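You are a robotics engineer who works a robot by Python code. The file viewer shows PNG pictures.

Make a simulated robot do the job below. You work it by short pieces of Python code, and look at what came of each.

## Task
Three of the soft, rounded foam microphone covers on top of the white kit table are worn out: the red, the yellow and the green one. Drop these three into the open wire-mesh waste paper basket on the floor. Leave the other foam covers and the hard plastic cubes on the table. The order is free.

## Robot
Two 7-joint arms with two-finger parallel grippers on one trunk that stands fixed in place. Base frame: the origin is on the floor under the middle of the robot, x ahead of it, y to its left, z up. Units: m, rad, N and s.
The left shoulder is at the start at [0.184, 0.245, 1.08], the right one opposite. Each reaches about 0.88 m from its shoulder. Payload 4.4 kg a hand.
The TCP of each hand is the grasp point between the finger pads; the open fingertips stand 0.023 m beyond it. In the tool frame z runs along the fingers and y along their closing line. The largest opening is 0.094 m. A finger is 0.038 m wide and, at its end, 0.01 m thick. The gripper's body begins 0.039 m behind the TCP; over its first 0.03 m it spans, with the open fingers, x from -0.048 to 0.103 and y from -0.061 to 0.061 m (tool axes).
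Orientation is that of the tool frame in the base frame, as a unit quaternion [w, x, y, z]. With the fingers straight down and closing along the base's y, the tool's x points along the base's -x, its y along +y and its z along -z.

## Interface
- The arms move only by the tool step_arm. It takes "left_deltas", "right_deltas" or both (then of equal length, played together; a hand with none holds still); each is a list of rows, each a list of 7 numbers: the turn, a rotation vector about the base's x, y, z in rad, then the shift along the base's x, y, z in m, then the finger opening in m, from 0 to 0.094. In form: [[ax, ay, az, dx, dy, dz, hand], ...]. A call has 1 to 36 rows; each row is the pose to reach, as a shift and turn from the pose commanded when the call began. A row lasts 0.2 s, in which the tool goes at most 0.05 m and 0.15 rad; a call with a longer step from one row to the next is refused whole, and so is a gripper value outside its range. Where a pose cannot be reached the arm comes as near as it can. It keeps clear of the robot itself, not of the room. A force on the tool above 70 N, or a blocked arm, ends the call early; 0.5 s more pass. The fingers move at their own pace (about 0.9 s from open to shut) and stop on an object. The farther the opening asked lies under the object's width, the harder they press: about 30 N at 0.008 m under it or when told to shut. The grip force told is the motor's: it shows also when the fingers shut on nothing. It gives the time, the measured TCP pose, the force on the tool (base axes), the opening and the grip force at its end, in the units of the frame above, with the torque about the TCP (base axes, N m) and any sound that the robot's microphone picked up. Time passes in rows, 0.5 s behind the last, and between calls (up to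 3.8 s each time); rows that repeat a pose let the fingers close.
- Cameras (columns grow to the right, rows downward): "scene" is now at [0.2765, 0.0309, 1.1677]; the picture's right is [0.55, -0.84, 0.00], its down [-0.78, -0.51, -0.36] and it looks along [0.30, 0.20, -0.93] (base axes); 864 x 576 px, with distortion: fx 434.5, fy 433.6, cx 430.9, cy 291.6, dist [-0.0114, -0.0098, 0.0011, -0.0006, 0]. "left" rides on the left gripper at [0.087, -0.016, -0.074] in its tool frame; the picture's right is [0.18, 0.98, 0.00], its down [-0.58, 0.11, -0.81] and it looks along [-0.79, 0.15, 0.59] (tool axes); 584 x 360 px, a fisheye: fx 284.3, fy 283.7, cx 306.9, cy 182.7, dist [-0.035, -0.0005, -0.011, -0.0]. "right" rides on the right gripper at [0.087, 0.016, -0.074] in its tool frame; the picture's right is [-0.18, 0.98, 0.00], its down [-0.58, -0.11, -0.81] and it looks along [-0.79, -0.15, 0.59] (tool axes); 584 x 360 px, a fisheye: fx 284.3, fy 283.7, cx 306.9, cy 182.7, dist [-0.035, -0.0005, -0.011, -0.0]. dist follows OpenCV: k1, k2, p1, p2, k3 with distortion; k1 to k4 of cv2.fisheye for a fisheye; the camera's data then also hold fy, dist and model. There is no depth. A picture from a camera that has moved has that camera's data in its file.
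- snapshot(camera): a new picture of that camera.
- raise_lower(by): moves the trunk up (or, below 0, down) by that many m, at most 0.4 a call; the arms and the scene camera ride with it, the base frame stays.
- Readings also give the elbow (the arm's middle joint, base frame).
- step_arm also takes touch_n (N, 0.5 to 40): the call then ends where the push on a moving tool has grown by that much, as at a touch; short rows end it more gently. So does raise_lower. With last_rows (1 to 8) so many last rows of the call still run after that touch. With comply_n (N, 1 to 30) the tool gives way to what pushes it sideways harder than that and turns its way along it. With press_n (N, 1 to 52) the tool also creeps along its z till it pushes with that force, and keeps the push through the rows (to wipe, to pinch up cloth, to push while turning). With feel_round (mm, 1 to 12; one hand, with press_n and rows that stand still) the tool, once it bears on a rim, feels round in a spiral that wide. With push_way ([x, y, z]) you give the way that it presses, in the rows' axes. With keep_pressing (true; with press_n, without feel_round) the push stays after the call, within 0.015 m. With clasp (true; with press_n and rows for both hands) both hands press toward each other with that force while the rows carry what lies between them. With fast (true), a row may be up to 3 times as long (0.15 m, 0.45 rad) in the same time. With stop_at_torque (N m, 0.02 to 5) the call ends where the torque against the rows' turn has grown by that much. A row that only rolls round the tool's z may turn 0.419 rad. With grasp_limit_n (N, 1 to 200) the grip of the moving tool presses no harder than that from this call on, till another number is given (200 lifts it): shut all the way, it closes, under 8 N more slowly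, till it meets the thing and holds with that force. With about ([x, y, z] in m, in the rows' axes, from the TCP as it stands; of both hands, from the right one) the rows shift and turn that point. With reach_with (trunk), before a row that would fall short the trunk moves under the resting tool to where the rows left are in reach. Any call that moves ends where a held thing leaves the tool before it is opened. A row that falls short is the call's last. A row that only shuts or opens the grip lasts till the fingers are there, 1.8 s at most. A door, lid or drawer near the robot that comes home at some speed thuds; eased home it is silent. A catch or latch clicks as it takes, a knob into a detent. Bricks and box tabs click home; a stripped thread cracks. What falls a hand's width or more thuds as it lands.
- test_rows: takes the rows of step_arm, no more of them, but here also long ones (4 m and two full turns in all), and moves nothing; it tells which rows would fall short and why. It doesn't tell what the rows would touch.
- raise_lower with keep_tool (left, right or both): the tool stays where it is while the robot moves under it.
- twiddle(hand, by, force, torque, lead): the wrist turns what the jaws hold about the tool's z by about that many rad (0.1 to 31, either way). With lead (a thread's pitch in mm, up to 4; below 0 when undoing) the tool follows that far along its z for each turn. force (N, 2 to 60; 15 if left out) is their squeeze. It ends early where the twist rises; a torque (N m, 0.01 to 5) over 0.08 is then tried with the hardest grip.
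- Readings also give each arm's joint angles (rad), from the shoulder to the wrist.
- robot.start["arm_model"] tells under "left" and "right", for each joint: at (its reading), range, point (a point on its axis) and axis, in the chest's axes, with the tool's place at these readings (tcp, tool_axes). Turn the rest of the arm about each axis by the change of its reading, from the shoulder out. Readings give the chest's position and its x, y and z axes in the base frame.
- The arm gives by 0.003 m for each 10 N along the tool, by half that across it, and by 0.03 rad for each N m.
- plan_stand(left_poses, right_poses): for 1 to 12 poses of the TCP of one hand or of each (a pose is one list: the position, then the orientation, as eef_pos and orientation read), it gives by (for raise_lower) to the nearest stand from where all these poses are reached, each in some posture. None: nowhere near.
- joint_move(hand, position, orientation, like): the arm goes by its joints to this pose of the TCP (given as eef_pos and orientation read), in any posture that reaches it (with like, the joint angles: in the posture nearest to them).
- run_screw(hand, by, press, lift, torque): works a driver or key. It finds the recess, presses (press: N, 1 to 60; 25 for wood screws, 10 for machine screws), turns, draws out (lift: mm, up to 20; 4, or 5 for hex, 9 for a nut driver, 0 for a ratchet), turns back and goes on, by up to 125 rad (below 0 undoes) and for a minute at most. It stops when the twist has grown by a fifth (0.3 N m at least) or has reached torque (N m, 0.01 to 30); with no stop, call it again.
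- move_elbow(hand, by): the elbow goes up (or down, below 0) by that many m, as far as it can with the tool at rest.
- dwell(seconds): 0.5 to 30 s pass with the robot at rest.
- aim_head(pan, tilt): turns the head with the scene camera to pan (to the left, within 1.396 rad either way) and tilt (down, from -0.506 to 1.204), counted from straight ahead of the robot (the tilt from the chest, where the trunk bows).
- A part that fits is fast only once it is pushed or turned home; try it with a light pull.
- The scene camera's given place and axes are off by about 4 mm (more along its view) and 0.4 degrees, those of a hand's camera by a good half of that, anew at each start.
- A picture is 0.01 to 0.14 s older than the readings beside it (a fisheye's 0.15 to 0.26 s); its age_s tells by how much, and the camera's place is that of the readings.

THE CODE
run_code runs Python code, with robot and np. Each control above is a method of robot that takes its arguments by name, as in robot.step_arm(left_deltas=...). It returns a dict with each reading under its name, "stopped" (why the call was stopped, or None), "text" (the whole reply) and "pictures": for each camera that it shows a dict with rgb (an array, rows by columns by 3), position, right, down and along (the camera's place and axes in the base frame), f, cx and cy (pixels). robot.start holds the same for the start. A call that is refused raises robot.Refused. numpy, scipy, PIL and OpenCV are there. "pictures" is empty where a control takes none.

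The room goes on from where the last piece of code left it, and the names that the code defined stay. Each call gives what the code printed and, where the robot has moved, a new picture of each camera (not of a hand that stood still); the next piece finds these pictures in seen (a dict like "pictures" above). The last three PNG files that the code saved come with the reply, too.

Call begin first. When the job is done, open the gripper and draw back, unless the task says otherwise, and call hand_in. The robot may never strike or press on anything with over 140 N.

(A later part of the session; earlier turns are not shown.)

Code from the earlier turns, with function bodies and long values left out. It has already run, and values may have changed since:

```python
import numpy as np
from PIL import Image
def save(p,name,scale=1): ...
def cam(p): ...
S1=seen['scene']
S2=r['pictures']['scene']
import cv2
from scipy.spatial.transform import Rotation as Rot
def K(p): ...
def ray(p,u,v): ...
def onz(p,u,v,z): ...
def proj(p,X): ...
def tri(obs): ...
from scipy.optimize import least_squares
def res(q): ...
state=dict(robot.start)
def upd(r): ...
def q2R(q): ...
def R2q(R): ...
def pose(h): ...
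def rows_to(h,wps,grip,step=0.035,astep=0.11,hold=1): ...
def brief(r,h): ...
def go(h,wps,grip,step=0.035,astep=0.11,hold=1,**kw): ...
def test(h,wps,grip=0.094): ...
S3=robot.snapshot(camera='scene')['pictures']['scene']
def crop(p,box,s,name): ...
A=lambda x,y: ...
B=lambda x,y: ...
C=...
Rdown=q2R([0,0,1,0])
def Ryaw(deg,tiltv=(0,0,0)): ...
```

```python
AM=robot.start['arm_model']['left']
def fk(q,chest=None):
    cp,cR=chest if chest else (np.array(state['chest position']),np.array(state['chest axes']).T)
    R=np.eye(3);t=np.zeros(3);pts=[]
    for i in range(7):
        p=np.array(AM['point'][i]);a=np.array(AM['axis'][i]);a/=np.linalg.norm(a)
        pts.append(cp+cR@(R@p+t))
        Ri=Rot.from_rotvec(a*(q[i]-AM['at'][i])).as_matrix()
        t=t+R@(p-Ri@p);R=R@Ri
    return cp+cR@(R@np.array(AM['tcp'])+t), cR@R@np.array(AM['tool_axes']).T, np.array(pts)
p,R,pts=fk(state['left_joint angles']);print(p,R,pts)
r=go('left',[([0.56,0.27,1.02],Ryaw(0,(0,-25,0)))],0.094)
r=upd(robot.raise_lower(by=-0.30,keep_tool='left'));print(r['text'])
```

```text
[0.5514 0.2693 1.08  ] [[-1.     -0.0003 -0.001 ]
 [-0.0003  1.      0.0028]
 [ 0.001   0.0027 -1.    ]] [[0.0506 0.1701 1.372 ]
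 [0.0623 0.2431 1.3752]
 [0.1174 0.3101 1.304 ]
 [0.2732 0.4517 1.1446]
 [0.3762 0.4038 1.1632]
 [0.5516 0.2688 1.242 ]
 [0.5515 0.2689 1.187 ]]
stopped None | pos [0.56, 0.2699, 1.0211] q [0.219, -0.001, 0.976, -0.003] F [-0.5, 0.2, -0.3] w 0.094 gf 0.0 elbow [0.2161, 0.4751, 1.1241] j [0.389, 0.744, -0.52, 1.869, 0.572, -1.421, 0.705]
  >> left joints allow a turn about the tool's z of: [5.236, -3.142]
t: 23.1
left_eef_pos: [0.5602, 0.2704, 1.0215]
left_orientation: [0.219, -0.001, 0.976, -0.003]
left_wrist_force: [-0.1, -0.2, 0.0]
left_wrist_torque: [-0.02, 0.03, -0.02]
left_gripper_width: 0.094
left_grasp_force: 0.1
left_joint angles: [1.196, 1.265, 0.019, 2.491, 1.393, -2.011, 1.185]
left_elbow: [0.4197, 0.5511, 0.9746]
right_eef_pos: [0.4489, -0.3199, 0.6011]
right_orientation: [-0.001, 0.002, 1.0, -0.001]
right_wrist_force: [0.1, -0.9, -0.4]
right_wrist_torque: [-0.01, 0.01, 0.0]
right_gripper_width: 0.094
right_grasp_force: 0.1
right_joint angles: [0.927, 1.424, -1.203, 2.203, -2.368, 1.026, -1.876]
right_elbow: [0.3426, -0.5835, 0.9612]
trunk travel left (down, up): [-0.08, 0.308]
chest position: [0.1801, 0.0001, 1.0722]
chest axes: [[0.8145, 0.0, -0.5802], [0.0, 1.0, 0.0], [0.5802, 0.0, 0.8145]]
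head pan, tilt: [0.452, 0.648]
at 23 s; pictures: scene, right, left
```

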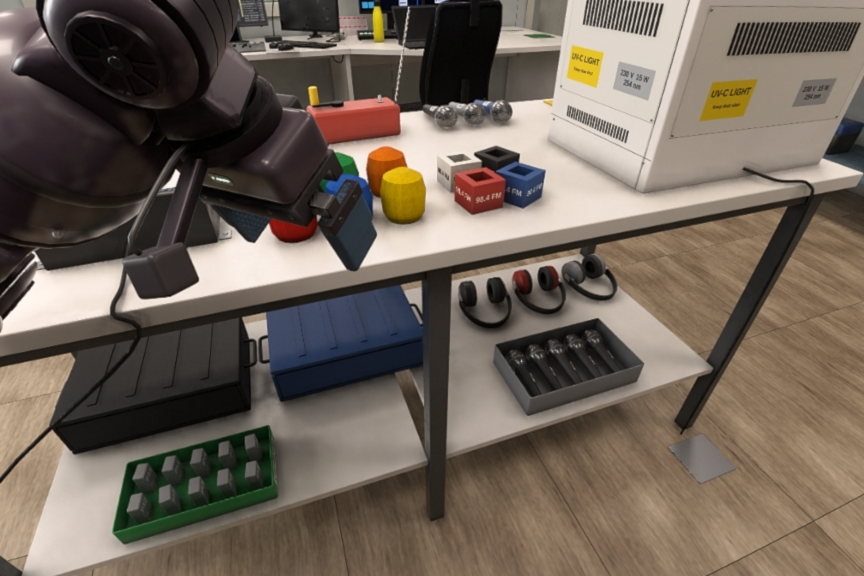

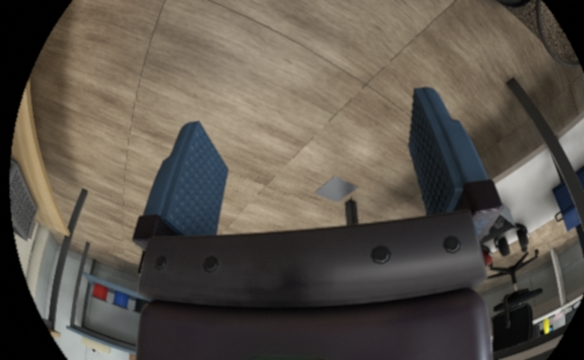

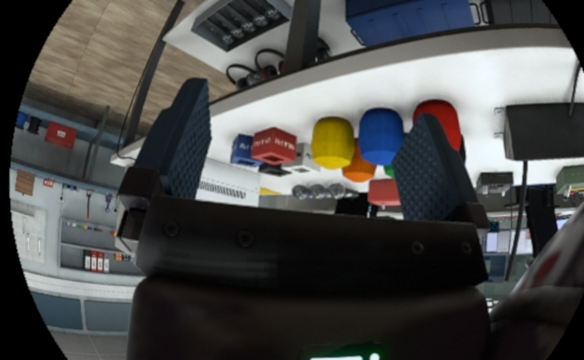

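```python
L2=seen['left'];S4=seen['scene']
from PIL import ImageDraw
ZT=0.862
prof=[(0.0,0.024),(0.02,0.0325),(0.045,0.033),(0.067,0.027),(0.075,0.0)]
def cover_pts(c,prof=prof,n=36):
    a=np.linspace(0,2*np.pi,n,endpoint=False)
    return np.concatenate([np.stack([c[0]+r*np.cos(a),c[1]+r*np.sin(a),np.full(n,ZT+h)],1) for h,r in prof])
def overlay(p,box,s,name,names=None,extra=None):
    im=Image.fromarray(p['rgb']).crop(box).resize((int((box[2]-box[0])*s),int((box[3]-box[1])*s)),Image.BICUBIC);d=ImageDraw.Draw(im)
    for n in (names or C):
        uv=proj(p,cover_pts(C[n])); uv=(uv+0.5-np.array(box[:2]))*s
        h=cv2.convexHull(uv.astype(np.float32))[:,0]
        d.line([tuple(x) for x in h]+[tuple(h[0])],fill=(255,0,255),width=1)
    if extra is not None:
        for u,v in (proj(p,extra)+0.5-np.array(box[:2]))*s: d.ellipse([u-2,v-2,u+2,v+2],fill=(0,255,255))
    im.save(name)
overlay(L2,(280,80,500,220),6,'a.png');overlay(S2,(280,160,480,290),6,'b.png');overlay(S3,(350,260,500,360),8,'c.png')
for n in ['yellow','green']:
  for t in (0,10,20,30):
    print(n,t,[robot.plan_stand(left_poses=[list(C[n])+[z]+R2q(Ryaw(0,(0,-t,0)))])['text'] for z in (0.912,1.0)])
```

```text
yellow 0 ['by: 0.0', 'by: 0.0']
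yellow 10 ['by: 0.0', 'by: 0.0']
yellow 20 ['by: 0.0', 'by: 0.0']
yellow 30 ['by: 0.0', 'by: 0.0']
green 0 ['by: None', 'by: None']
green 10 ['by: 0.0', 'by: 0.0']
green 20 ['by: 0.0', 'by: 0.0']
green 30 ['by: 0.0', 'by: 0.0']
at 23 s; pictures: scene, a.png, b.png, c.png
```

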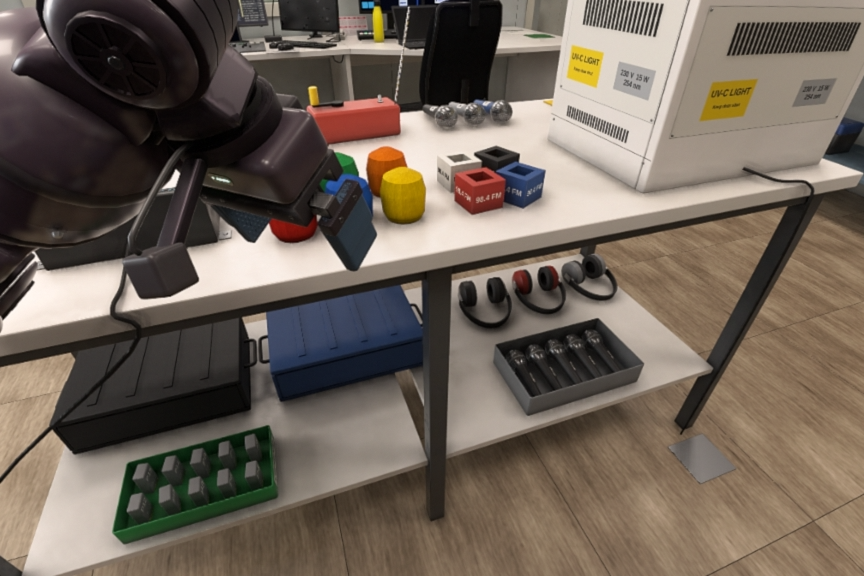

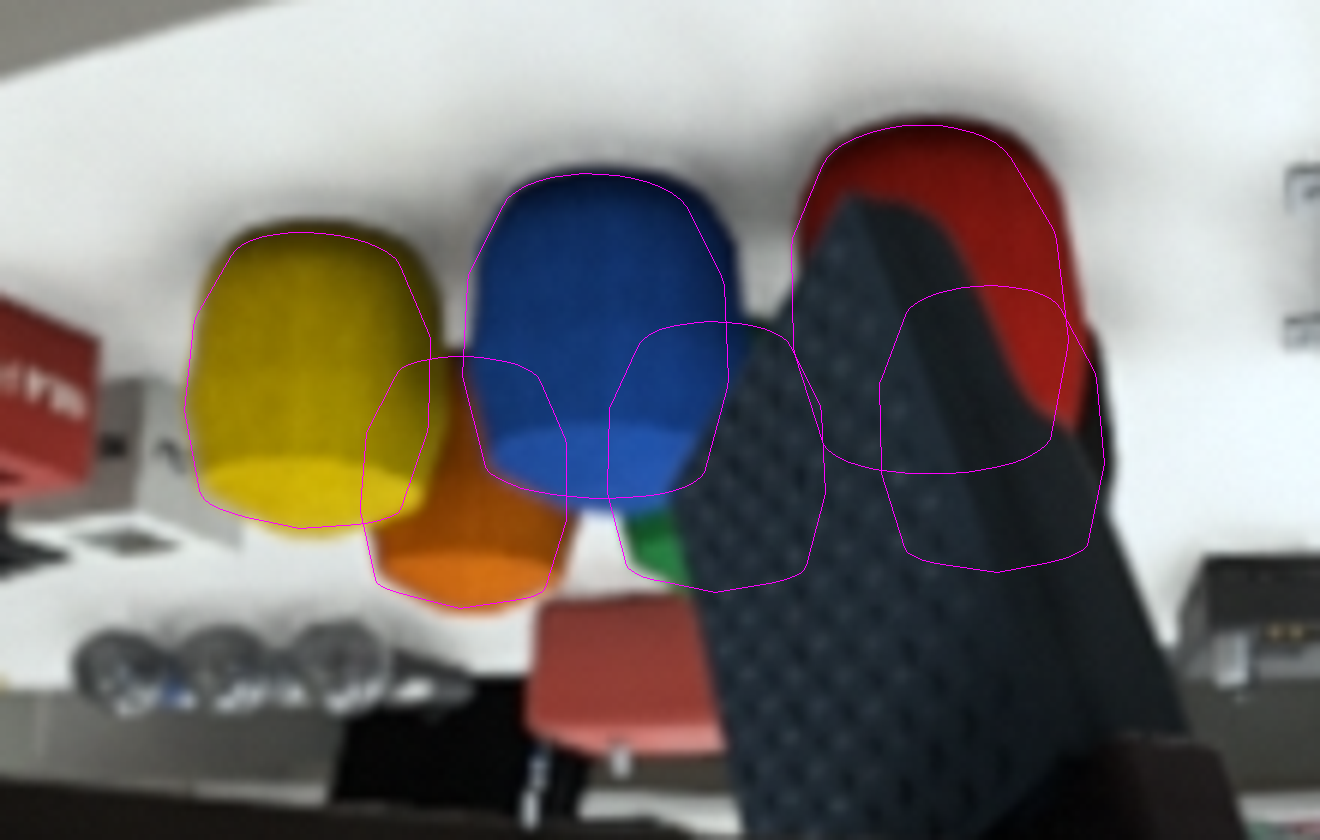

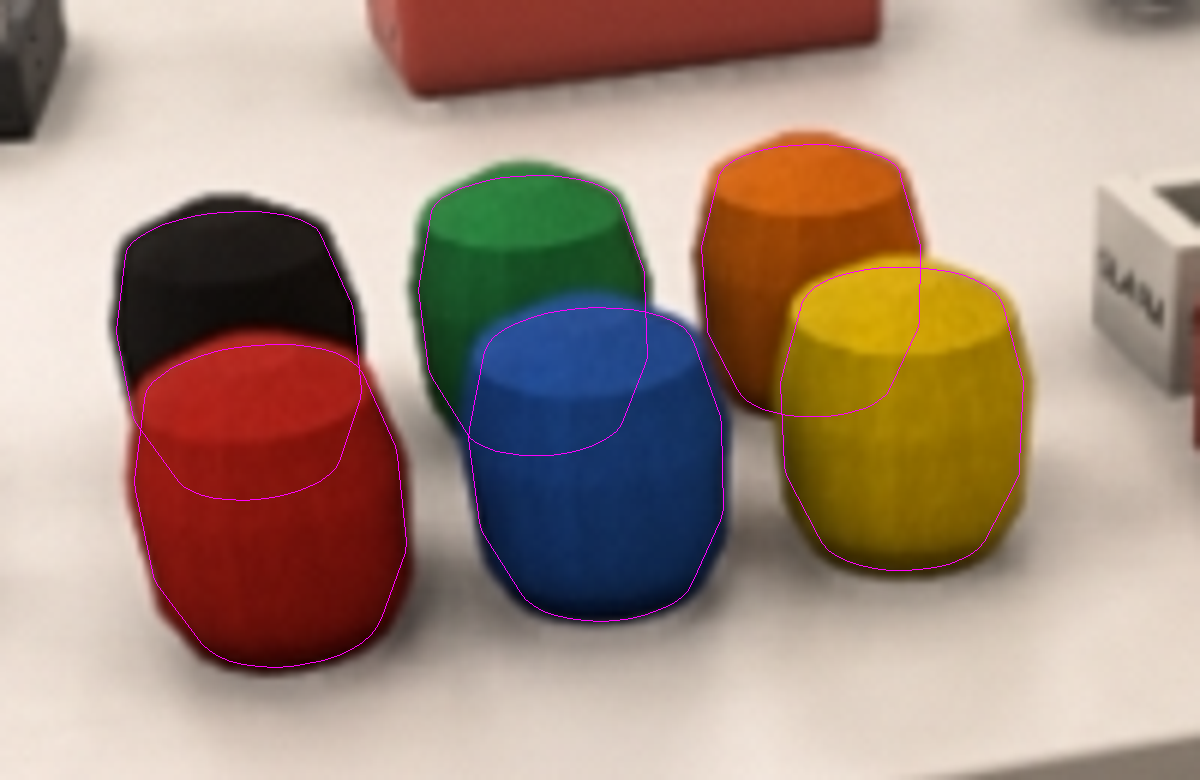

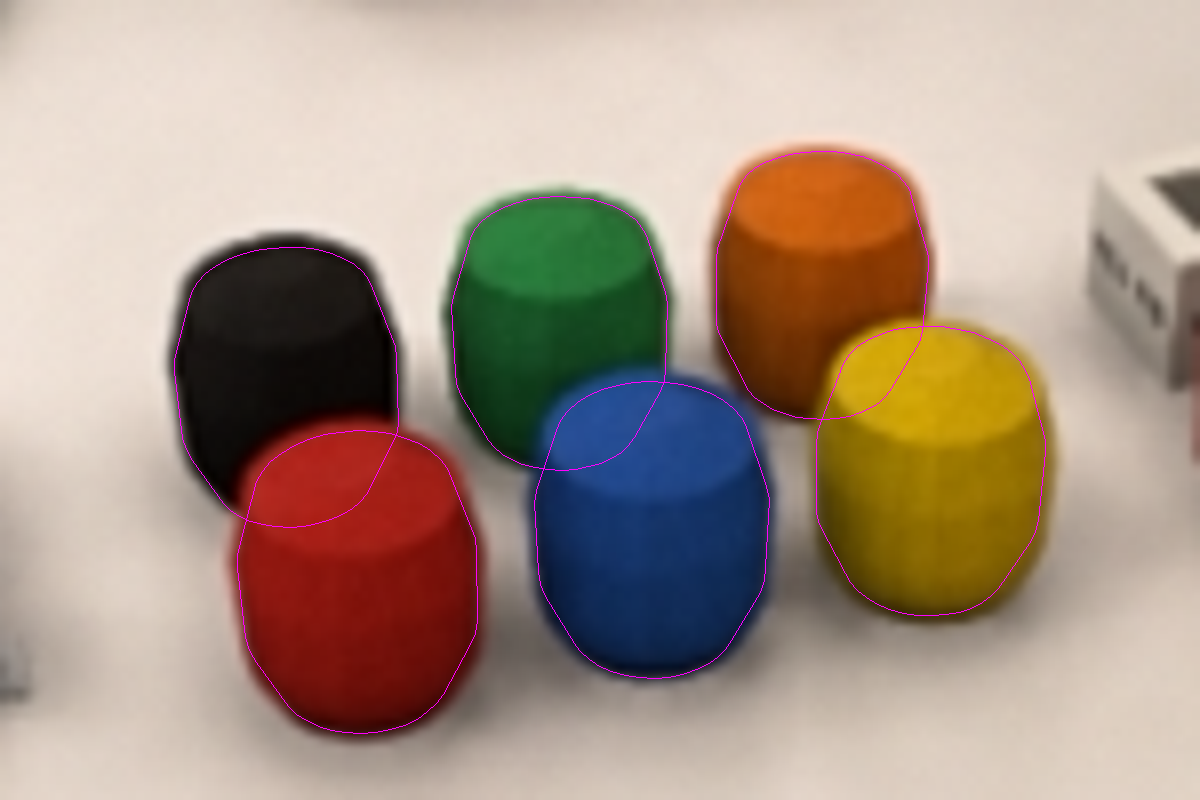

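```python
ZT=0.860
prof=[(0.0,0.026),(0.015,0.033),(0.047,0.035),(0.069,0.0285),(0.080,0.005)]
C={k:(v[0]-0.001,v[1]+0.002) for k,v in C.items()}
lo,hi=np.array(AM['range']).T
def ik(p,R,q0,elb=None):
    def f(q):
        P,M,pts=fk(q)
        return np.concatenate([(P-p)*10,Rot.from_matrix(M@R.as_matrix().T).as_rotvec(),0.003*(q-q0)])
    s=least_squares(f,np.clip(q0,lo+1e-3,hi-1e-3),bounds=(lo,hi));return s.x,np.linalg.norm(s.fun[:3])/10
def grip_pts(w):
    P=[]
    for s in(-1,1):
        for z in np.linspace(-0.039,0.023,9):
            th=0.010+0.004*min(1,(0.023-z)/0.03)
            for x in np.linspace(-0.019,0.019,7):
                P+=[(x,s*(w/2+th),z),(x,s*w/2,z)]
    F=np.array(P);P=[]
    for x in np.linspace(-0.048,0.048,9):
        for y in np.linspace(-0.061,0.061,11):
            for z in(-0.039 if abs(x)<0.03 else -0.05,-0.069,-0.1):P.append((x,y,z))
    for x in(0.07,0.087,0.103):
        for y in(-0.036,-0.016,0.004):
            for z in(-0.055,-0.09):P.append((x,y,z))
    return F,np.array(P)
poly=np.array([(0,0)]+[(r,h) for h,r in prof]+[(0,0.08)])
def sd_cover(X,c):
    Q=np.stack([np.hypot(X[:,0]-c[0],X[:,1]-c[1]),X[:,2]-ZT],1);best=np.full(len(Q),9.);ins=np.ones(len(Q),bool)
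    for a,b in zip(poly[:-1],poly[1:]):
        d=b-a;t=np.clip((Q-a)@d/(d@d),0,1);best=np.minimum(best,np.linalg.norm(Q-a-t[:,None]*d,axis=1))
        ins&=(d[0]*(Q[:,1]-a[1])-d[1]*(Q[:,0]-a[0]))>=0
    return np.where(ins,-best,best)
ANT=np.linspace([0.674,0.573,0.945],[0.6935,0.5535,1.10],12)
def clear(name,R,z,w,present,back=np.array([0,0,1.])):
    F,Bd=grip_pts(w);p=np.array([*C[name],z]);out={}
    XF=np.concatenate([R.apply(F)+p+back*s for s in(0,0.02,0.04,0.06)]);XB=np.concatenate([R.apply(Bd)+p+back*s for s in(0,0.03,0.06,0.1)])
    out['fing']=min(sd_cover(XF,C[o]).min() for o in present if o!=name)
    out['own']=min(sd_cover(XF,C[name]).min(),sd_cover(XB,C[name]).min())
    out['body']=min(sd_cover(XB,C[o]).min() for o in present if o!=name)
    out['ant']=np.linalg.norm(XB[:,None]-ANT[None],axis=2).min()
    wr=p-0.162*R.apply([0,0,1]);sh=fk(state['left_joint angles'])[2][1]
    out['reach']=np.linalg.norm(wr-sh)
    out['wr_ant']=np.linalg.norm(np.linspace(wr,sh,30)[:,None]-ANT[None],axis=2).min()
    return {k:round(float(v),3) for k,v in out.items()}
def Rgr(yaw,tx=0,ty=0): # ty: about closing axis (fingers toward -tool x); tx: about tool x
    return Ryaw(yaw)*Rot.from_euler('y',-ty,degrees=True)*Rot.from_euler('x',tx,degrees=True)
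allc=list(C)
print(fk(state['left_joint angles'])[2][1])
for yaw in (-44,-30,-15,0,90,105,120,136,150):
    print('red',yaw,clear('red',Rgr(yaw),0.91,0.086,allc))
for yaw in (-75,-60,-44,-30):
  for ty in(0,10,20):
    print('yellow',yaw,ty,clear('yellow',Rgr(yaw,0,ty),0.91,0.086,allc))
pres=['green','blue','black','orange']
for yaw in (-44,-35,-25,-15):
  for tx,ty in((0,10),(0,20),(-10,0),(-10,10),(-10,20),(-15,10)):
    R=Rgr(yaw,tx,ty)
    print('green',yaw,tx,ty,np.round(R.apply([0,0,1]),2),clear('green',R,0.912,0.084,pres))
```

```text
[0.2207 0.2408 1.0596]
red -44 {'fing': 0.005, 'own': 0.008, 'body': 0.021, 'ant': 0.013, 'reach': 0.581, 'wr_ant': 0.1}
red -30 {'fing': 0.003, 'own': 0.008, 'body': 0.019, 'ant': 0.036, 'reach': 0.581, 'wr_ant': 0.1}
red -15 {'fing': 0.005, 'own': 0.008, 'body': 0.02, 'ant': 0.031, 'reach': 0.581, 'wr_ant': 0.1}
red 0 {'fing': 0.006, 'own': 0.008, 'body': 0.021, 'ant': 0.024, 'reach': 0.581, 'wr_ant': 0.1}
red 90 {'fing': 0.007, 'own': 0.008, 'body': 0.021, 'ant': 0.033, 'reach': 0.581, 'wr_ant': 0.1}
red 105 {'fing': 0.005, 'own': 0.008, 'body': 0.02, 'ant': 0.045, 'reach': 0.581, 'wr_ant': 0.1}
red 120 {'fing': 0.003, 'own': 0.008, 'body': 0.019, 'ant': 0.052, 'reach': 0.581, 'wr_ant': 0.1}
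red 136 {'fing': 0.005, 'own': 0.008, 'body': 0.021, 'ant': 0.051, 'reach': 0.581, 'wr_ant': 0.1}
red 150 {'fing': 0.003, 'own': 0.008, 'body': 0.019, 'ant': 0.044, 'reach': 0.581, 'wr_ant': 0.1}
yellow -75 0 {'fing': 0.008, 'own': 0.008, 'body': 0.021, 'ant': 0.161, 'reach': 0.664, 'wr_ant': 0.228}
yellow -75 10 {'fing': 0.007, 'own': 0.008, 'body': 0.014, 'ant': 0.15, 'reach': 0.662, 'wr_ant': 0.207}
yellow -75 20 {'fing': 0.006, 'own': 0.008, 'body': 0.003, 'ant': 0.146, 'reach': 0.661, 'wr_ant': 0.186}
yellow -60 0 {'fing': 0.006, 'own': 0.008, 'body': 0.021, 'ant': 0.16, 'reach': 0.664, 'wr_ant': 0.228}
yellow -60 10 {'fing': 0.005, 'own': 0.008, 'body': 0.013, 'ant': 0.148, 'reach': 0.654, 'wr_ant': 0.208}
yellow -60 20 {'fing': 0.005, 'own': 0.008, 'body': -0.0, 'ant': 0.141, 'reach': 0.647, 'wr_ant': 0.187}
yellow -44 0 {'fing': 0.008, 'own': 0.008, 'body': 0.022, 'ant': 0.165, 'reach': 0.664, 'wr_ant': 0.228}
yellow -44 10 {'fing': 0.008, 'own': 0.008, 'body': 0.011, 'ant': 0.152, 'reach': 0.647, 'wr_ant': 0.21}
yellow -44 20 {'fing': 0.008, 'own': 0.008, 'body': -0.002, 'ant': 0.145, 'reach': 0.632, 'wr_ant': 0.193}
yellow -30 0 {'fing': 0.006, 'own': 0.008, 'body': 0.021, 'ant': 0.171, 'reach': 0.664, 'wr_ant': 0.228}
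yellow -30 10 {'fing': 0.006, 'own': 0.008, 'body': 0.014, 'ant': 0.16, 'reach': 0.642, 'wr_ant': 0.214}
yellow -30 20 {'fing': 0.006, 'own': 0.008, 'body': 0.0, 'ant': 0.154, 'reach': 0.622, 'wr_ant': 0.2}
green -44 0 10 [ 0.12 -0.12 -0.98] {'fing': 0.011, 'own': 0.007, 'body': 0.013, 'ant': 0.083, 'reach': 0.694, 'wr_ant': 0.114}
green -44 0 20 [ 0.25 -0.24 -0.94] {'fing': 0.011, 'own': 0.007, 'body': -0.001, 'ant': 0.077, 'reach': 0.683, 'wr_ant': 0.095}
green -44 -10 0 [ 0.12  0.12 -0.98] {'fing': 0.009, 'own': 0.003, 'body': 0.012, 'ant': 0.087, 'reach': 0.68, 'wr_ant': 0.144}
green -44 -10 10 [ 0.24  0.01 -0.97] {'fing': 0.009, 'own': 0.003, 'body': 0.012, 'ant': 0.078, 'reach': 0.668, 'wr_ant': 0.124}
green -44 -10 20 [ 0.36 -0.11 -0.93] {'fing': 0.009, 'own': 0.003, 'body': -0.001, 'ant': 0.073, 'reach': 0.657, 'wr_ant': 0.105}
green -44 -15 10 [ 0.3   0.07 -0.95] {'fing': 0.008, 'own': 0.0, 'body': 0.005, 'ant': 0.077, 'reach': 0.656, 'wr_ant': 0.13}
green -35 0 10 [ 0.14 -0.1  -0.98] {'fing': 0.009, 'own': 0.007, 'body': 0.013, 'ant': 0.081, 'reach': 0.69, 'wr_ant': 0.116}
green -35 0 20 [ 0.28 -0.2  -0.94] {'fing': 0.009, 'own': 0.007, 'body': -0.0, 'ant': 0.074, 'reach': 0.675, 'wr_ant': 0.098}
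green -35 -10 0 [ 0.1   0.14 -0.98] {'fing': 0.008, 'own': 0.003, 'body': 0.011, 'ant': 0.092, 'reach': 0.682, 'wr_ant': 0.147}
green -35 -10 10 [ 0.24  0.04 -0.97] {'fing': 0.007, 'own': 0.003, 'body': 0.008, 'ant': 0.082, 'reach': 0.666, 'wr_ant': 0.129}
green -35 -10 20 [ 0.38 -0.05 -0.93] {'fing': 0.007, 'own': 0.003, 'body': 0.002, 'ant': 0.077, 'reach': 0.652, 'wr_ant': 0.111}
green -35 -15 10 [ 0.29  0.12 -0.95] {'fing': 0.006, 'own': 0.0, 'body': 0.003, 'ant': 0.083, 'reach': 0.655, 'wr_ant': 0.136}
green -25 0 10 [ 0.16 -0.07 -0.98] {'fing': 0.007, 'own': 0.007, 'body': 0.018, 'ant': 0.086, 'reach': 0.686, 'wr_ant': 0.118}
green -25 0 20 [ 0.31 -0.14 -0.94] {'fing': 0.007, 'own': 0.007, 'body': 0.005, 'ant': 0.079, 'reach': 0.667, 'wr_ant': 0.103}
green -25 -10 0 [ 0.07  0.16 -0.98] {'fing': 0.006, 'own': 0.003, 'body': 0.01, 'ant': 0.098, 'reach': 0.686, 'wr_ant': 0.15}
green -25 -10 10 [ 0.23  0.09 -0.97] {'fing': 0.006, 'own': 0.003, 'body': 0.005, 'ant': 0.086, 'reach': 0.666, 'wr_ant': 0.134}
green -25 -10 20 [ 0.38  0.02 -0.93] {'fing': 0.005, 'own': 0.003, 'body': 0.0, 'ant': 0.079, 'reach': 0.647, 'wr_ant': 0.119}
green -25 -15 10 [ 0.26  0.16 -0.95] {'fing': 0.004, 'own': 0.0, 'body': -0.001, 'ant': 0.086, 'reach': 0.656, 'wr_ant': 0.143}
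green -15 0 10 [ 0.17 -0.04 -0.98] {'fing': 0.01, 'own': 0.007, 'body': 0.017, 'ant': 0.087, 'reach': 0.683, 'wr_ant': 0.121}
green -15 0 20 [ 0.33 -0.09 -0.94] {'fing': 0.009, 'own': 0.007, 'body': 0.006, 'ant': 0.08, 'reach': 0.661, 'wr_ant': 0.109}
green -15 -10 0 [ 0.04  0.17 -0.98] {'fing': 0.009, 'own': 0.003, 'body': 0.012, 'ant': 0.102, 'reach': 0.69, 'wr_ant': 0.152}
green -15 -10 10 [ 0.21  0.12 -0.97] {'fing': 0.009, 'own': 0.003, 'body': 0.006, 'ant': 0.091, 'reach': 0.667, 'wr_ant': 0.14}
green -15 -10 20 [ 0.37  0.08 -0.93] {'fing': 0.006, 'own': 0.003, 'body': -0.001, 'ant': 0.085, 'reach': 0.645, 'wr_ant': 0.128}
green -15 -15 10 [ 0.23  0.21 -0.95] {'fing': 0.008, 'own': 0.0, 'body': 0.0, 'ant': 0.094, 'reach': 0.659, 'wr_ant': 0.15}
at 23 s; pictures: none, as the robot has not moved
```

```python
def armclear():
    P,M,pts=fk(state['left_joint angles'])
    seg=np.linspace(pts[3],pts[5],40)
    dant=np.linalg.norm(seg[:,None]-ANT[None],axis=2).min()
    s=np.clip(0.745-seg[:,:2]@[0.7036,0.7107],0,9); dt=np.hypot(s,np.clip(seg[:,2]-ZT,0,9)).min()
    print('forearm axis to antenna %.3f, to table %.3f'%(dant,dt),'elbow',pts[3],'wrist',pts[5])
Ry=Rgr(-44,0,3)
y=C['yellow']
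test('left',[([0.72,0.28,1.02],Rgr(-20,0,15)),([*y,1.0],Ry),([*y,0.91],Ry)])
r=go('left',[([0.72,0.28,1.02],Rgr(-20,0,15))],0.094,step=0.025);armclear()
```

```text
every row is in reach
stopped None | pos [0.7202, 0.279, 1.0174] q [0.124, 0.175, 0.976, -0.022] F [-0.2, 0.7, -0.2] w 0.094 gf 0.1 elbow [0.4665, 0.5252, 1.0354] j [1.564, 1.314, -0.485, 1.902, 1.456, -1.77, 0.532]
  >> left joints allow a turn about the tool's z of: [3.491, -2.443]
forearm axis to antenna 0.184, to table 0.180 elbow [0.4677 0.5271 1.0349] wrist [0.6822 0.293  1.175 ]
at 25 s; pictures: scene, left
```

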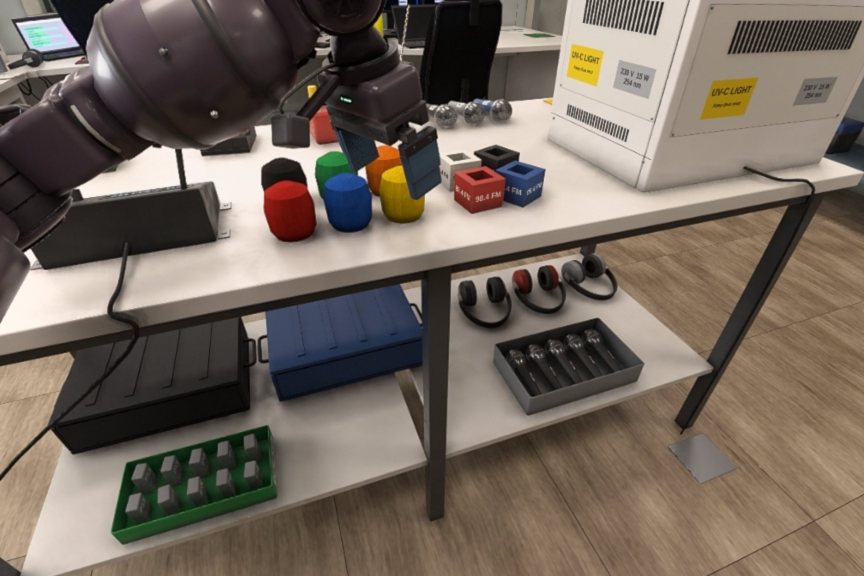

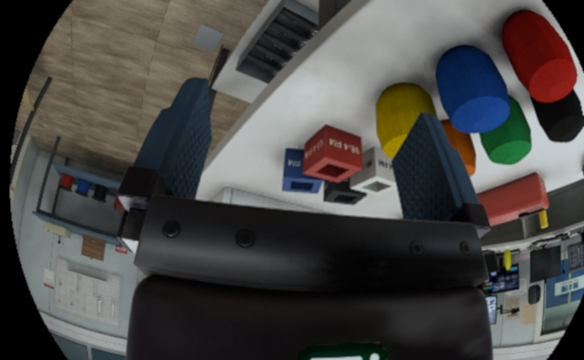

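```python
L3=seen['left']
r=go('left',[([*y,0.995],Ry)],0.094,step=0.02,hold=3);armclear()
L4=robot.snapshot(camera='left')['pictures']['left']
overlay(L4,(150,0,584,260),3,'a.png');overlay(L3,(350,0,584,200),5,'b.png')
```

```text
stopped None | pos [0.8734, 0.3553, 0.9948] q [0.026, 0.374, 0.927, -0.01] F [-0.6, 0.6, -0.1] w 0.094 gf 0.1 elbow [0.5425, 0.4411, 1.054] j [1.855, 1.072, -0.705, 1.056, 1.295, -1.855, -0.426]
  >> left joints allow a turn about the tool's z of: [2.443, -3.491]
forearm axis to antenna 0.144, to table 0.198 elbow [0.5454 0.4421 1.0523] wrist [0.8666 0.3634 1.1576]
at 28 s; pictures: scene, left, a.png, b.png
```

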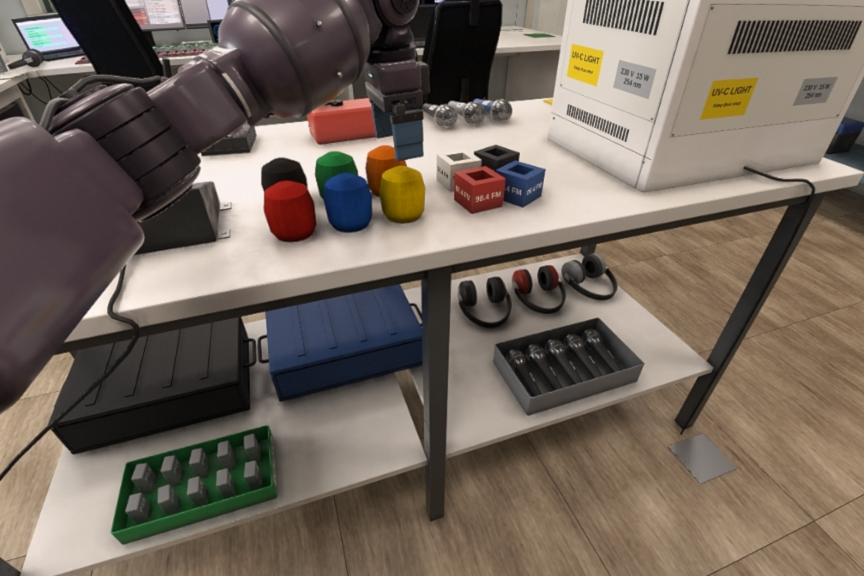

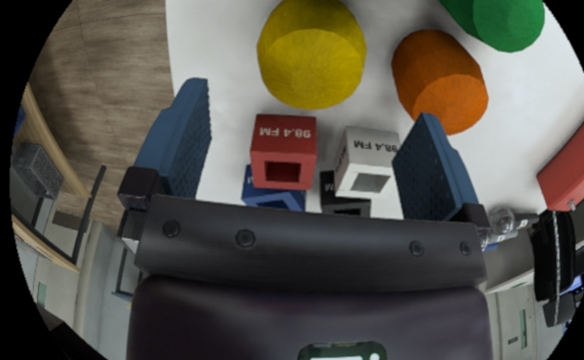

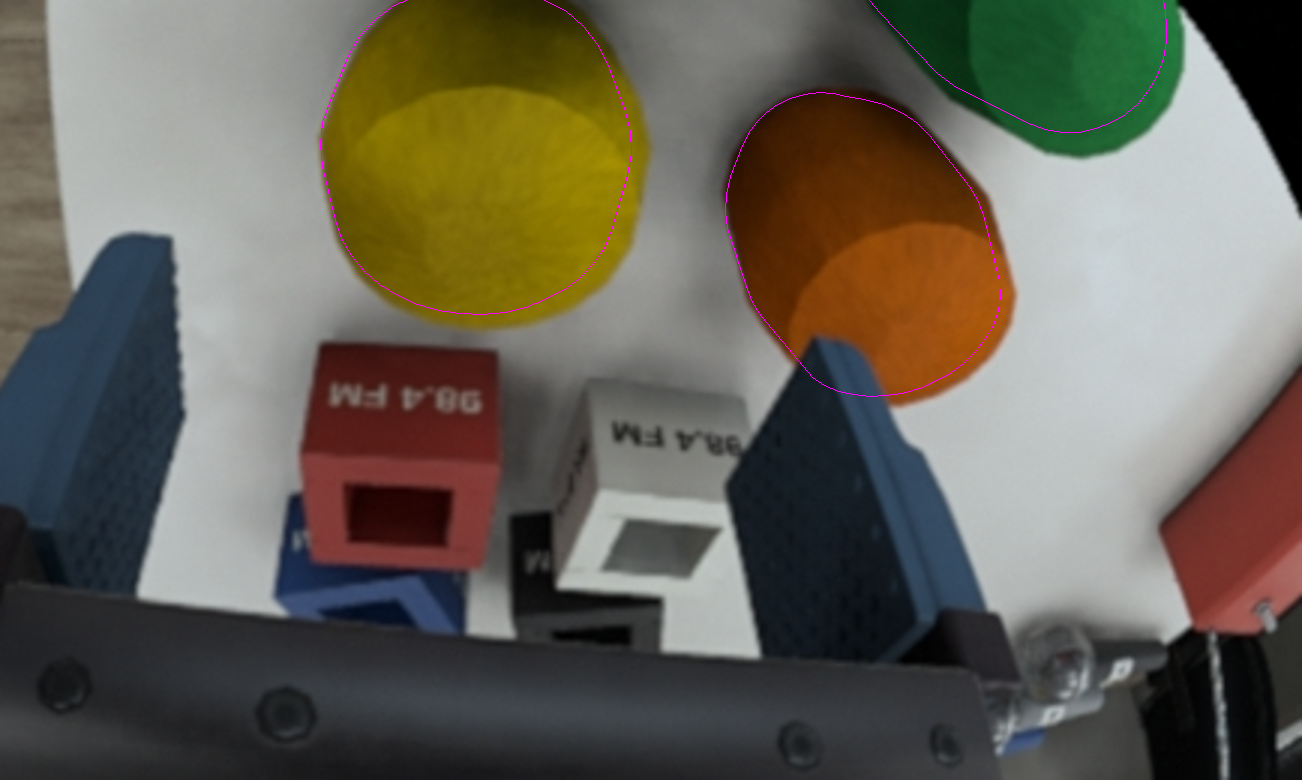

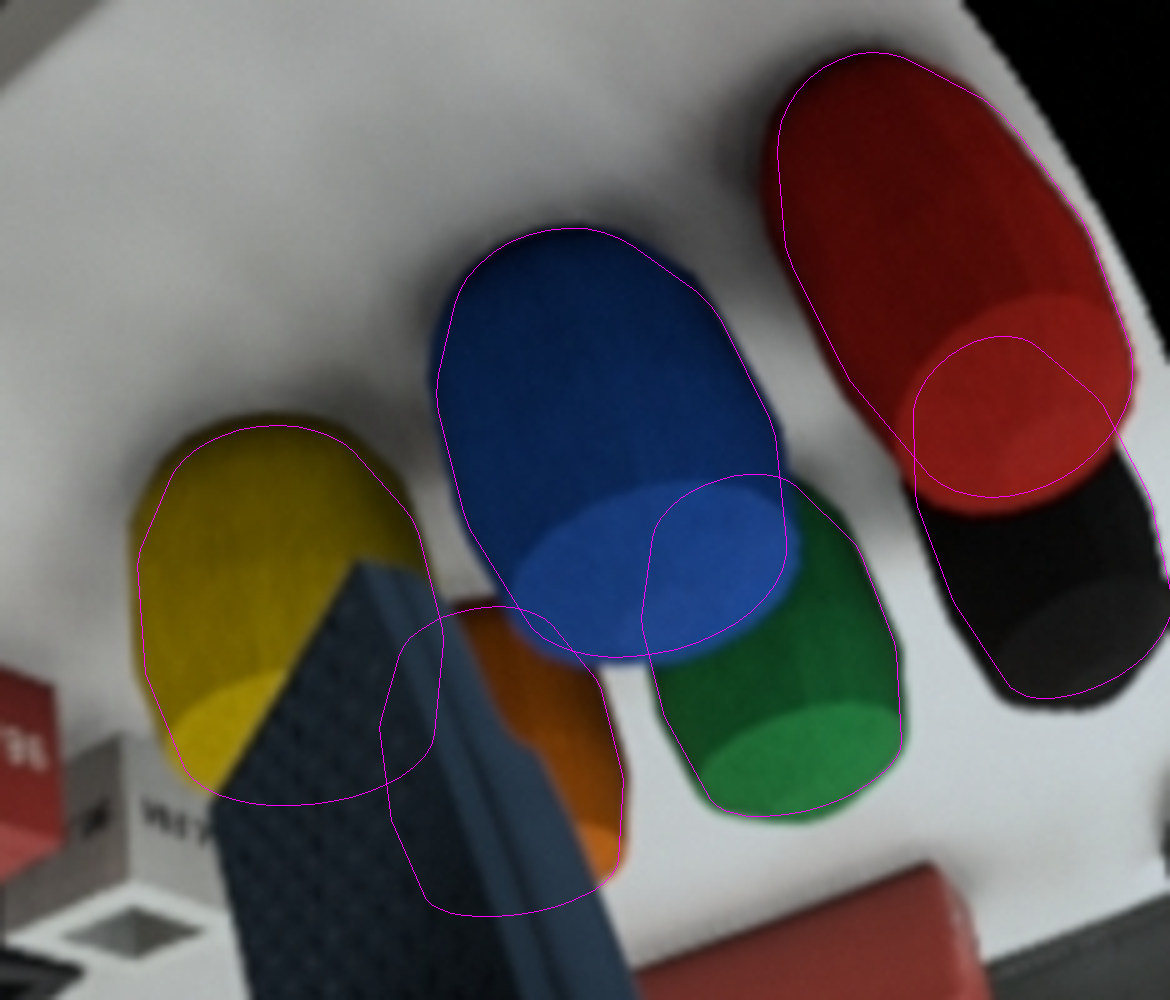

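```python
def fingerproj(w):
    p,R=pose('left');return R.apply([(x,s*w/2,z) for s in(-1,1) for x in(-0.019,0.019) for z in(0.023,0,-0.02)]+[(0,0,0)])+p
y=(C['yellow'][0]+0.001,C['yellow'][1]+0.0005)
r=go('left',[([*y,0.975],Ry)],0.086,step=0.01,hold=3)
r=go('left',[([*y,0.94],Ry)],0.086,step=0.008,hold=2,touch_n=4);armclear()
L5=robot.snapshot(camera='left')['pictures']['left']
overlay(L5,(100,0,560,260),3,'a.png',extra=fingerproj(state['left_gripper_width']))
crop(robot.snapshot(camera='scene')['pictures']['scene'],(300,90,500,240),6,'b.png')
```

```text
stopped None | pos [0.8749, 0.3573, 0.9758] q [0.026, 0.374, 0.927, -0.009] F [0.2, 0.0, 0.7] w 0.086 gf 0.0 elbow [0.545, 0.4402, 1.0415] j [1.826, 1.065, -0.705, 1.058, 1.288, -1.827, -0.429]
  >> left joints allow a turn about the tool's z of: [2.443, -3.491]
stopped None | pos [0.8756, 0.3553, 0.9415] q [0.026, 0.374, 0.927, -0.009] F [0.1, 0.5, 0.3] w 0.086 gf 0.1 elbow [0.5427, 0.4454, 1.027] j [1.775, 1.059, -0.73, 1.068, 1.293, -1.763, -0.424]
  >> left joints allow a turn about the tool's z of: [2.443, -3.491]
forearm axis to antenna 0.146, to table 0.175 elbow [0.5404 0.4458 1.0281] wrist [0.869  0.3623 1.1023]
at 31 s; pictures: scene, left, a.png, b.png
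```

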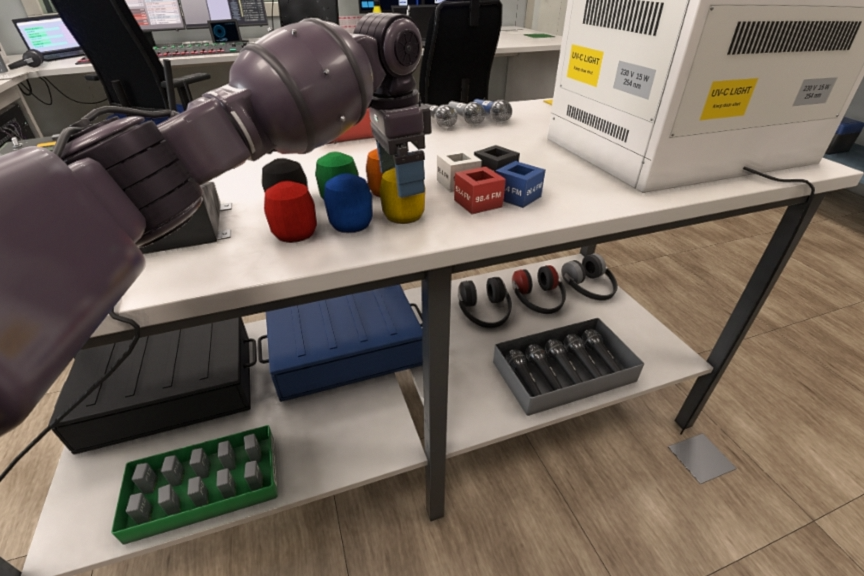

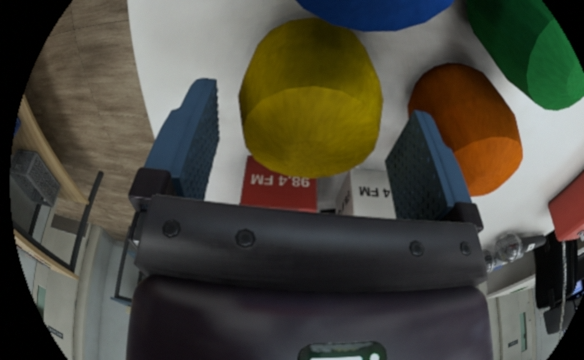

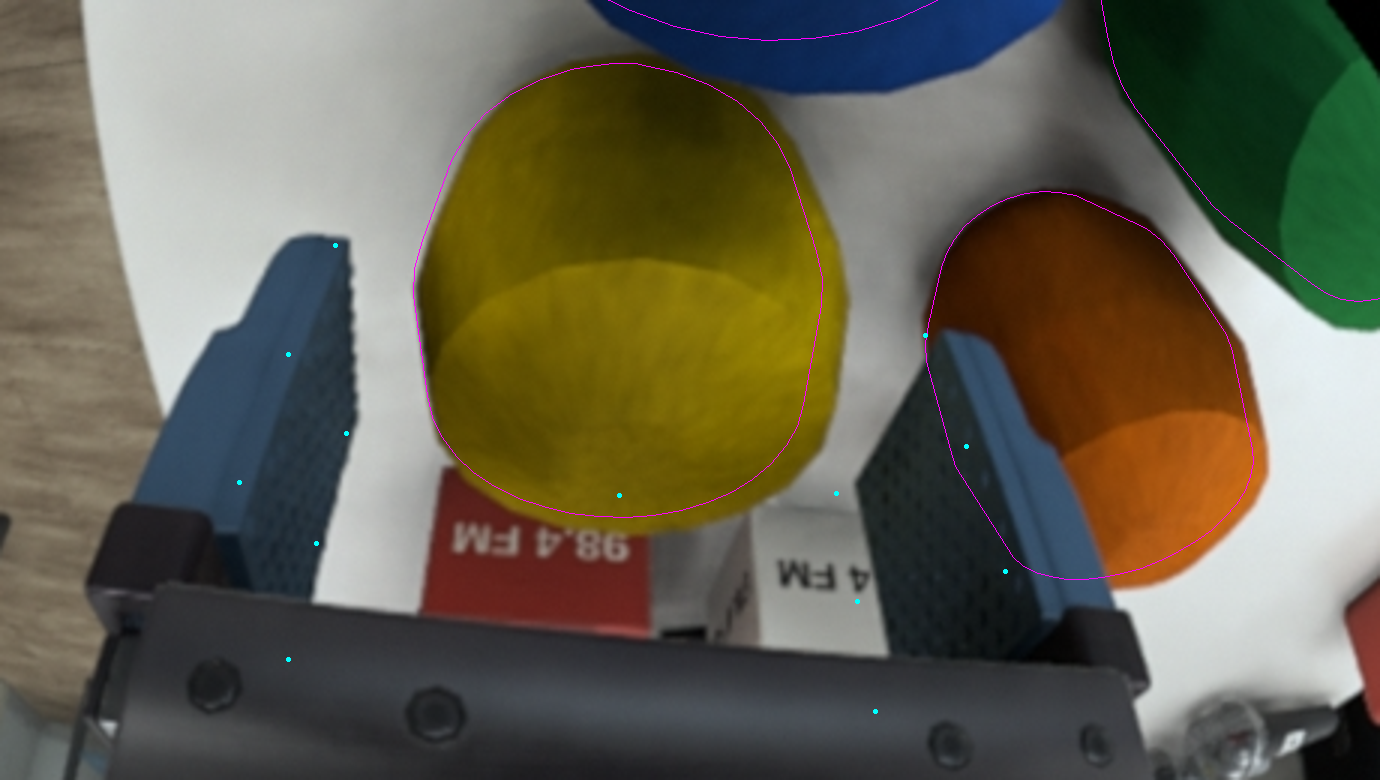

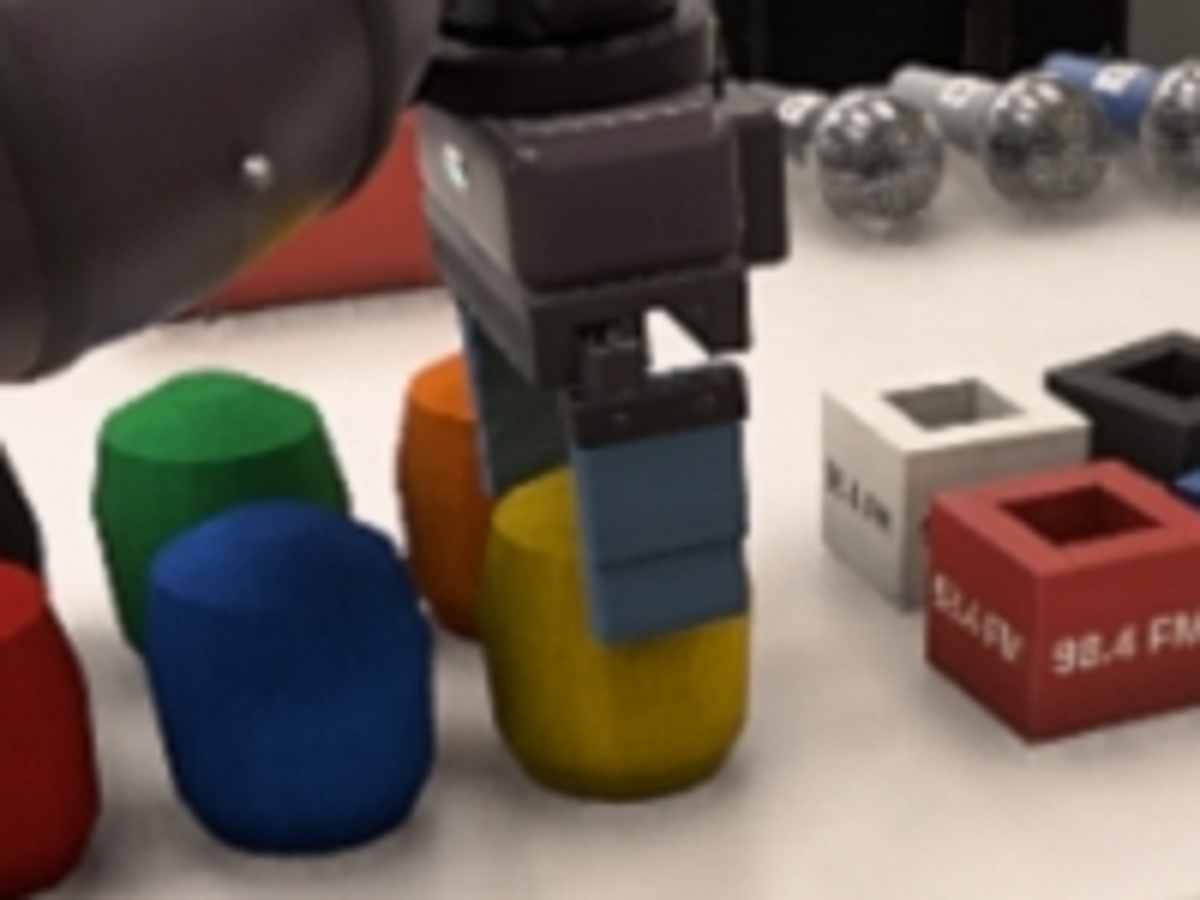

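```python
r=go('left',[([*y,0.913],Ry)],0.086,step=0.006,hold=2,touch_n=4)
def grip(w,n=1,**kw):
    r=upd(robot.step_arm(left_deltas=[[0,0,0,0,0,0,w]]*n,**kw));brief(r,'left');return r
if r['stopped'] is None: r=grip(0.0,n=2,grasp_limit_n=8)
```

```text
stopped None | pos [0.8743, 0.3548, 0.9119] q [0.023, 0.374, 0.927, -0.01] F [-0.1, 0.7, 0.3] w 0.086 gf 0.0 elbow [0.5363, 0.4429, 1.0172] j [1.731, 1.049, -0.73, 1.072, 1.285, -1.728, -0.426]
  >> left joints allow a turn about the tool's z of: [2.443, -3.491]
stopped None | pos [0.8743, 0.3548, 0.9121] q [0.023, 0.374, 0.927, -0.01] F [0.0, -0.1, 0.0] w 0.0597 gf 5.0 elbow [0.5354, 0.4446, 1.0137] j [1.731, 1.049, -0.73, 1.072, 1.285, -1.728, -0.424]
  >> left joints allow a turn about the tool's z of: [2.443, -3.491]
at 35 s; pictures: scene, left
```

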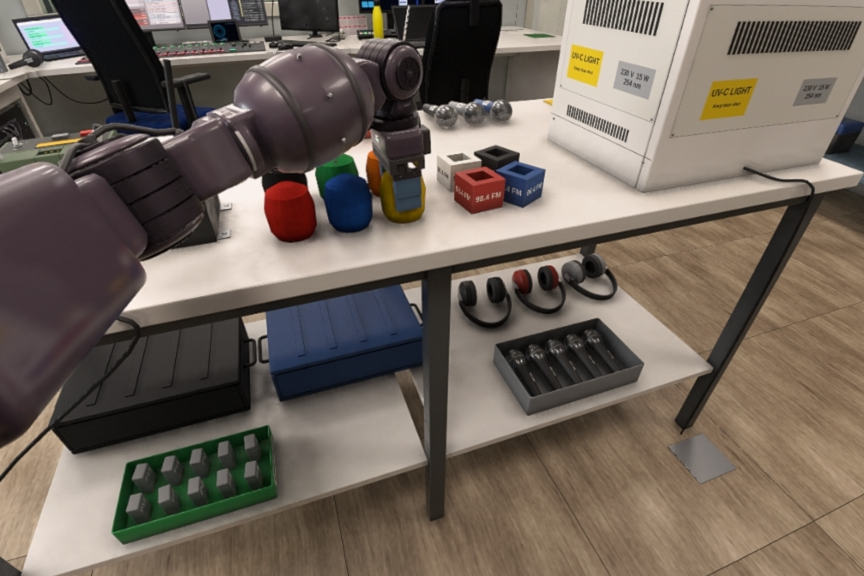

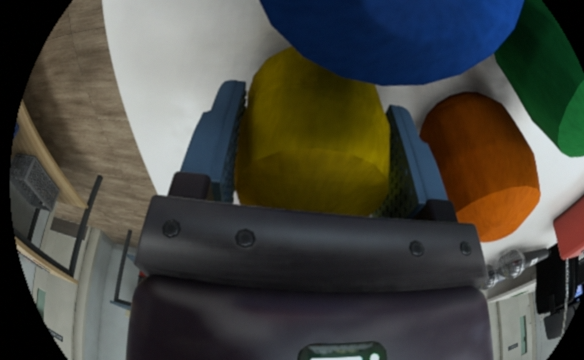

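```python
r=upd(robot.dwell(seconds=0.6));brief(r,'left')
r=go('left',[([*y,1.01],Ry)],0.0,step=0.015,hold=1);armclear()
BK=(0.457,0.194)
test('left',[([0.72,0.22,1.01],Rgr(-30,0,10)),([0.64,0.17,0.92],Rgr(-20,0,10)),([0.56,0.17,0.72],Rgr(-10,0,0)),([*BK,0.5],Rgr(0)),([*BK,0.31],Rgr(0))],0.0)
```

```text
stopped None | pos [0.8743, 0.3548, 0.9121] q [0.023, 0.374, 0.927, -0.01] F [0.2, 0.7, 1.1] w 0.0596 gf 5.5 elbow [0.5354, 0.4446, 1.0137] j [1.731, 1.049, -0.73, 1.072, 1.285, -1.728, -0.424]
stopped None | pos [0.8761, 0.3573, 1.0097] q [0.022, 0.374, 0.927, -0.011] F [-0.1, 0.2, -0.3] w 0.0596 gf 6.2 elbow [0.5525, 0.437, 1.0606] j [1.888, 1.056, -0.707, 1.012, 1.285, -1.881, -0.447]
  >> left joints allow a turn about the tool's z of: [2.443, -3.491]
forearm axis to antenna 0.146, to table 0.206 elbow [0.5501 0.4354 1.0603] wrist [0.8713 0.3641 1.1705]
every row is in reach
at 38 s; pictures: scene, left
```

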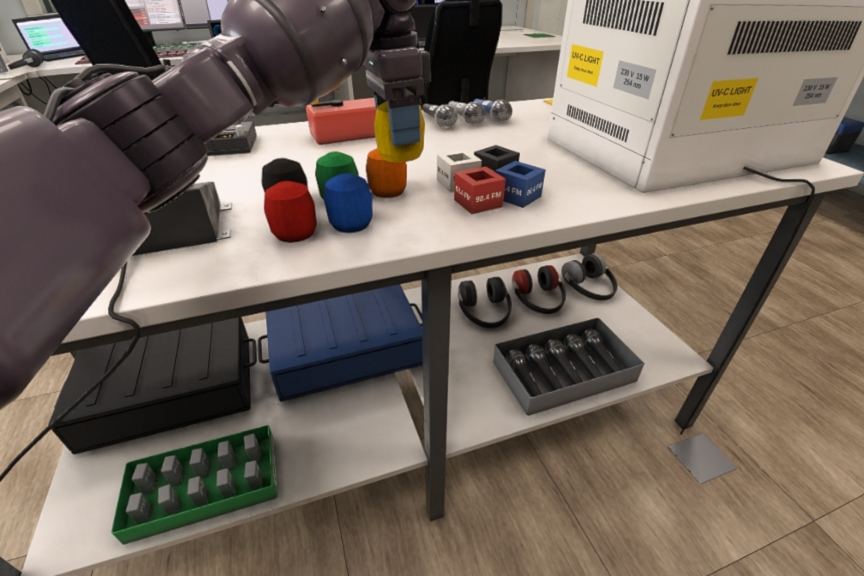

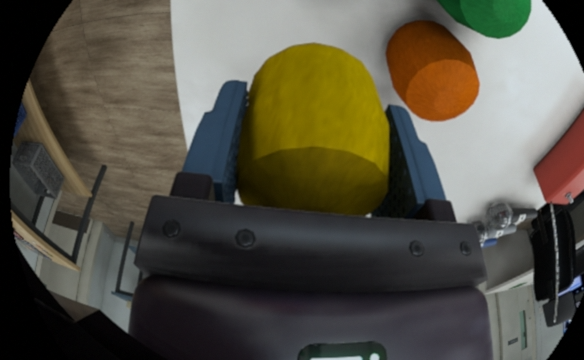

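```python
W1=([0.74,0.20,1.01],Rgr(-30,0,10));W2=([0.66,0.08,0.95],Rgr(-25,0,10));W3=([0.60,0.06,0.80],Rgr(-20,0,5))
test('left',[W1,W2,W3,([0.52,0.12,0.62],Rgr(-10)),([*BK,0.5],Rgr(0))],0.0)
r=go('left',[W1,W2],0.0,step=0.03);armclear()
```

```text
every row is in reach
stopped None | pos [0.6598, 0.0793, 0.95] q [0.088, 0.217, 0.972, -0.018] F [0.3, -1.1, -0.5] w 0.0596 gf 5.3 elbow [0.5502, 0.4151, 1.0055] j [1.784, 0.967, -0.86, 2.042, 1.37, -1.768, 0.955]
  >> left joints allow a turn about the tool's z of: [3.84, -2.094]
forearm axis to antenna 0.196, to table 0.161 elbow [0.5565 0.4143 1.0099] wrist [0.6339 0.0911 1.1098]
at 41 s; pictures: scene, left
```

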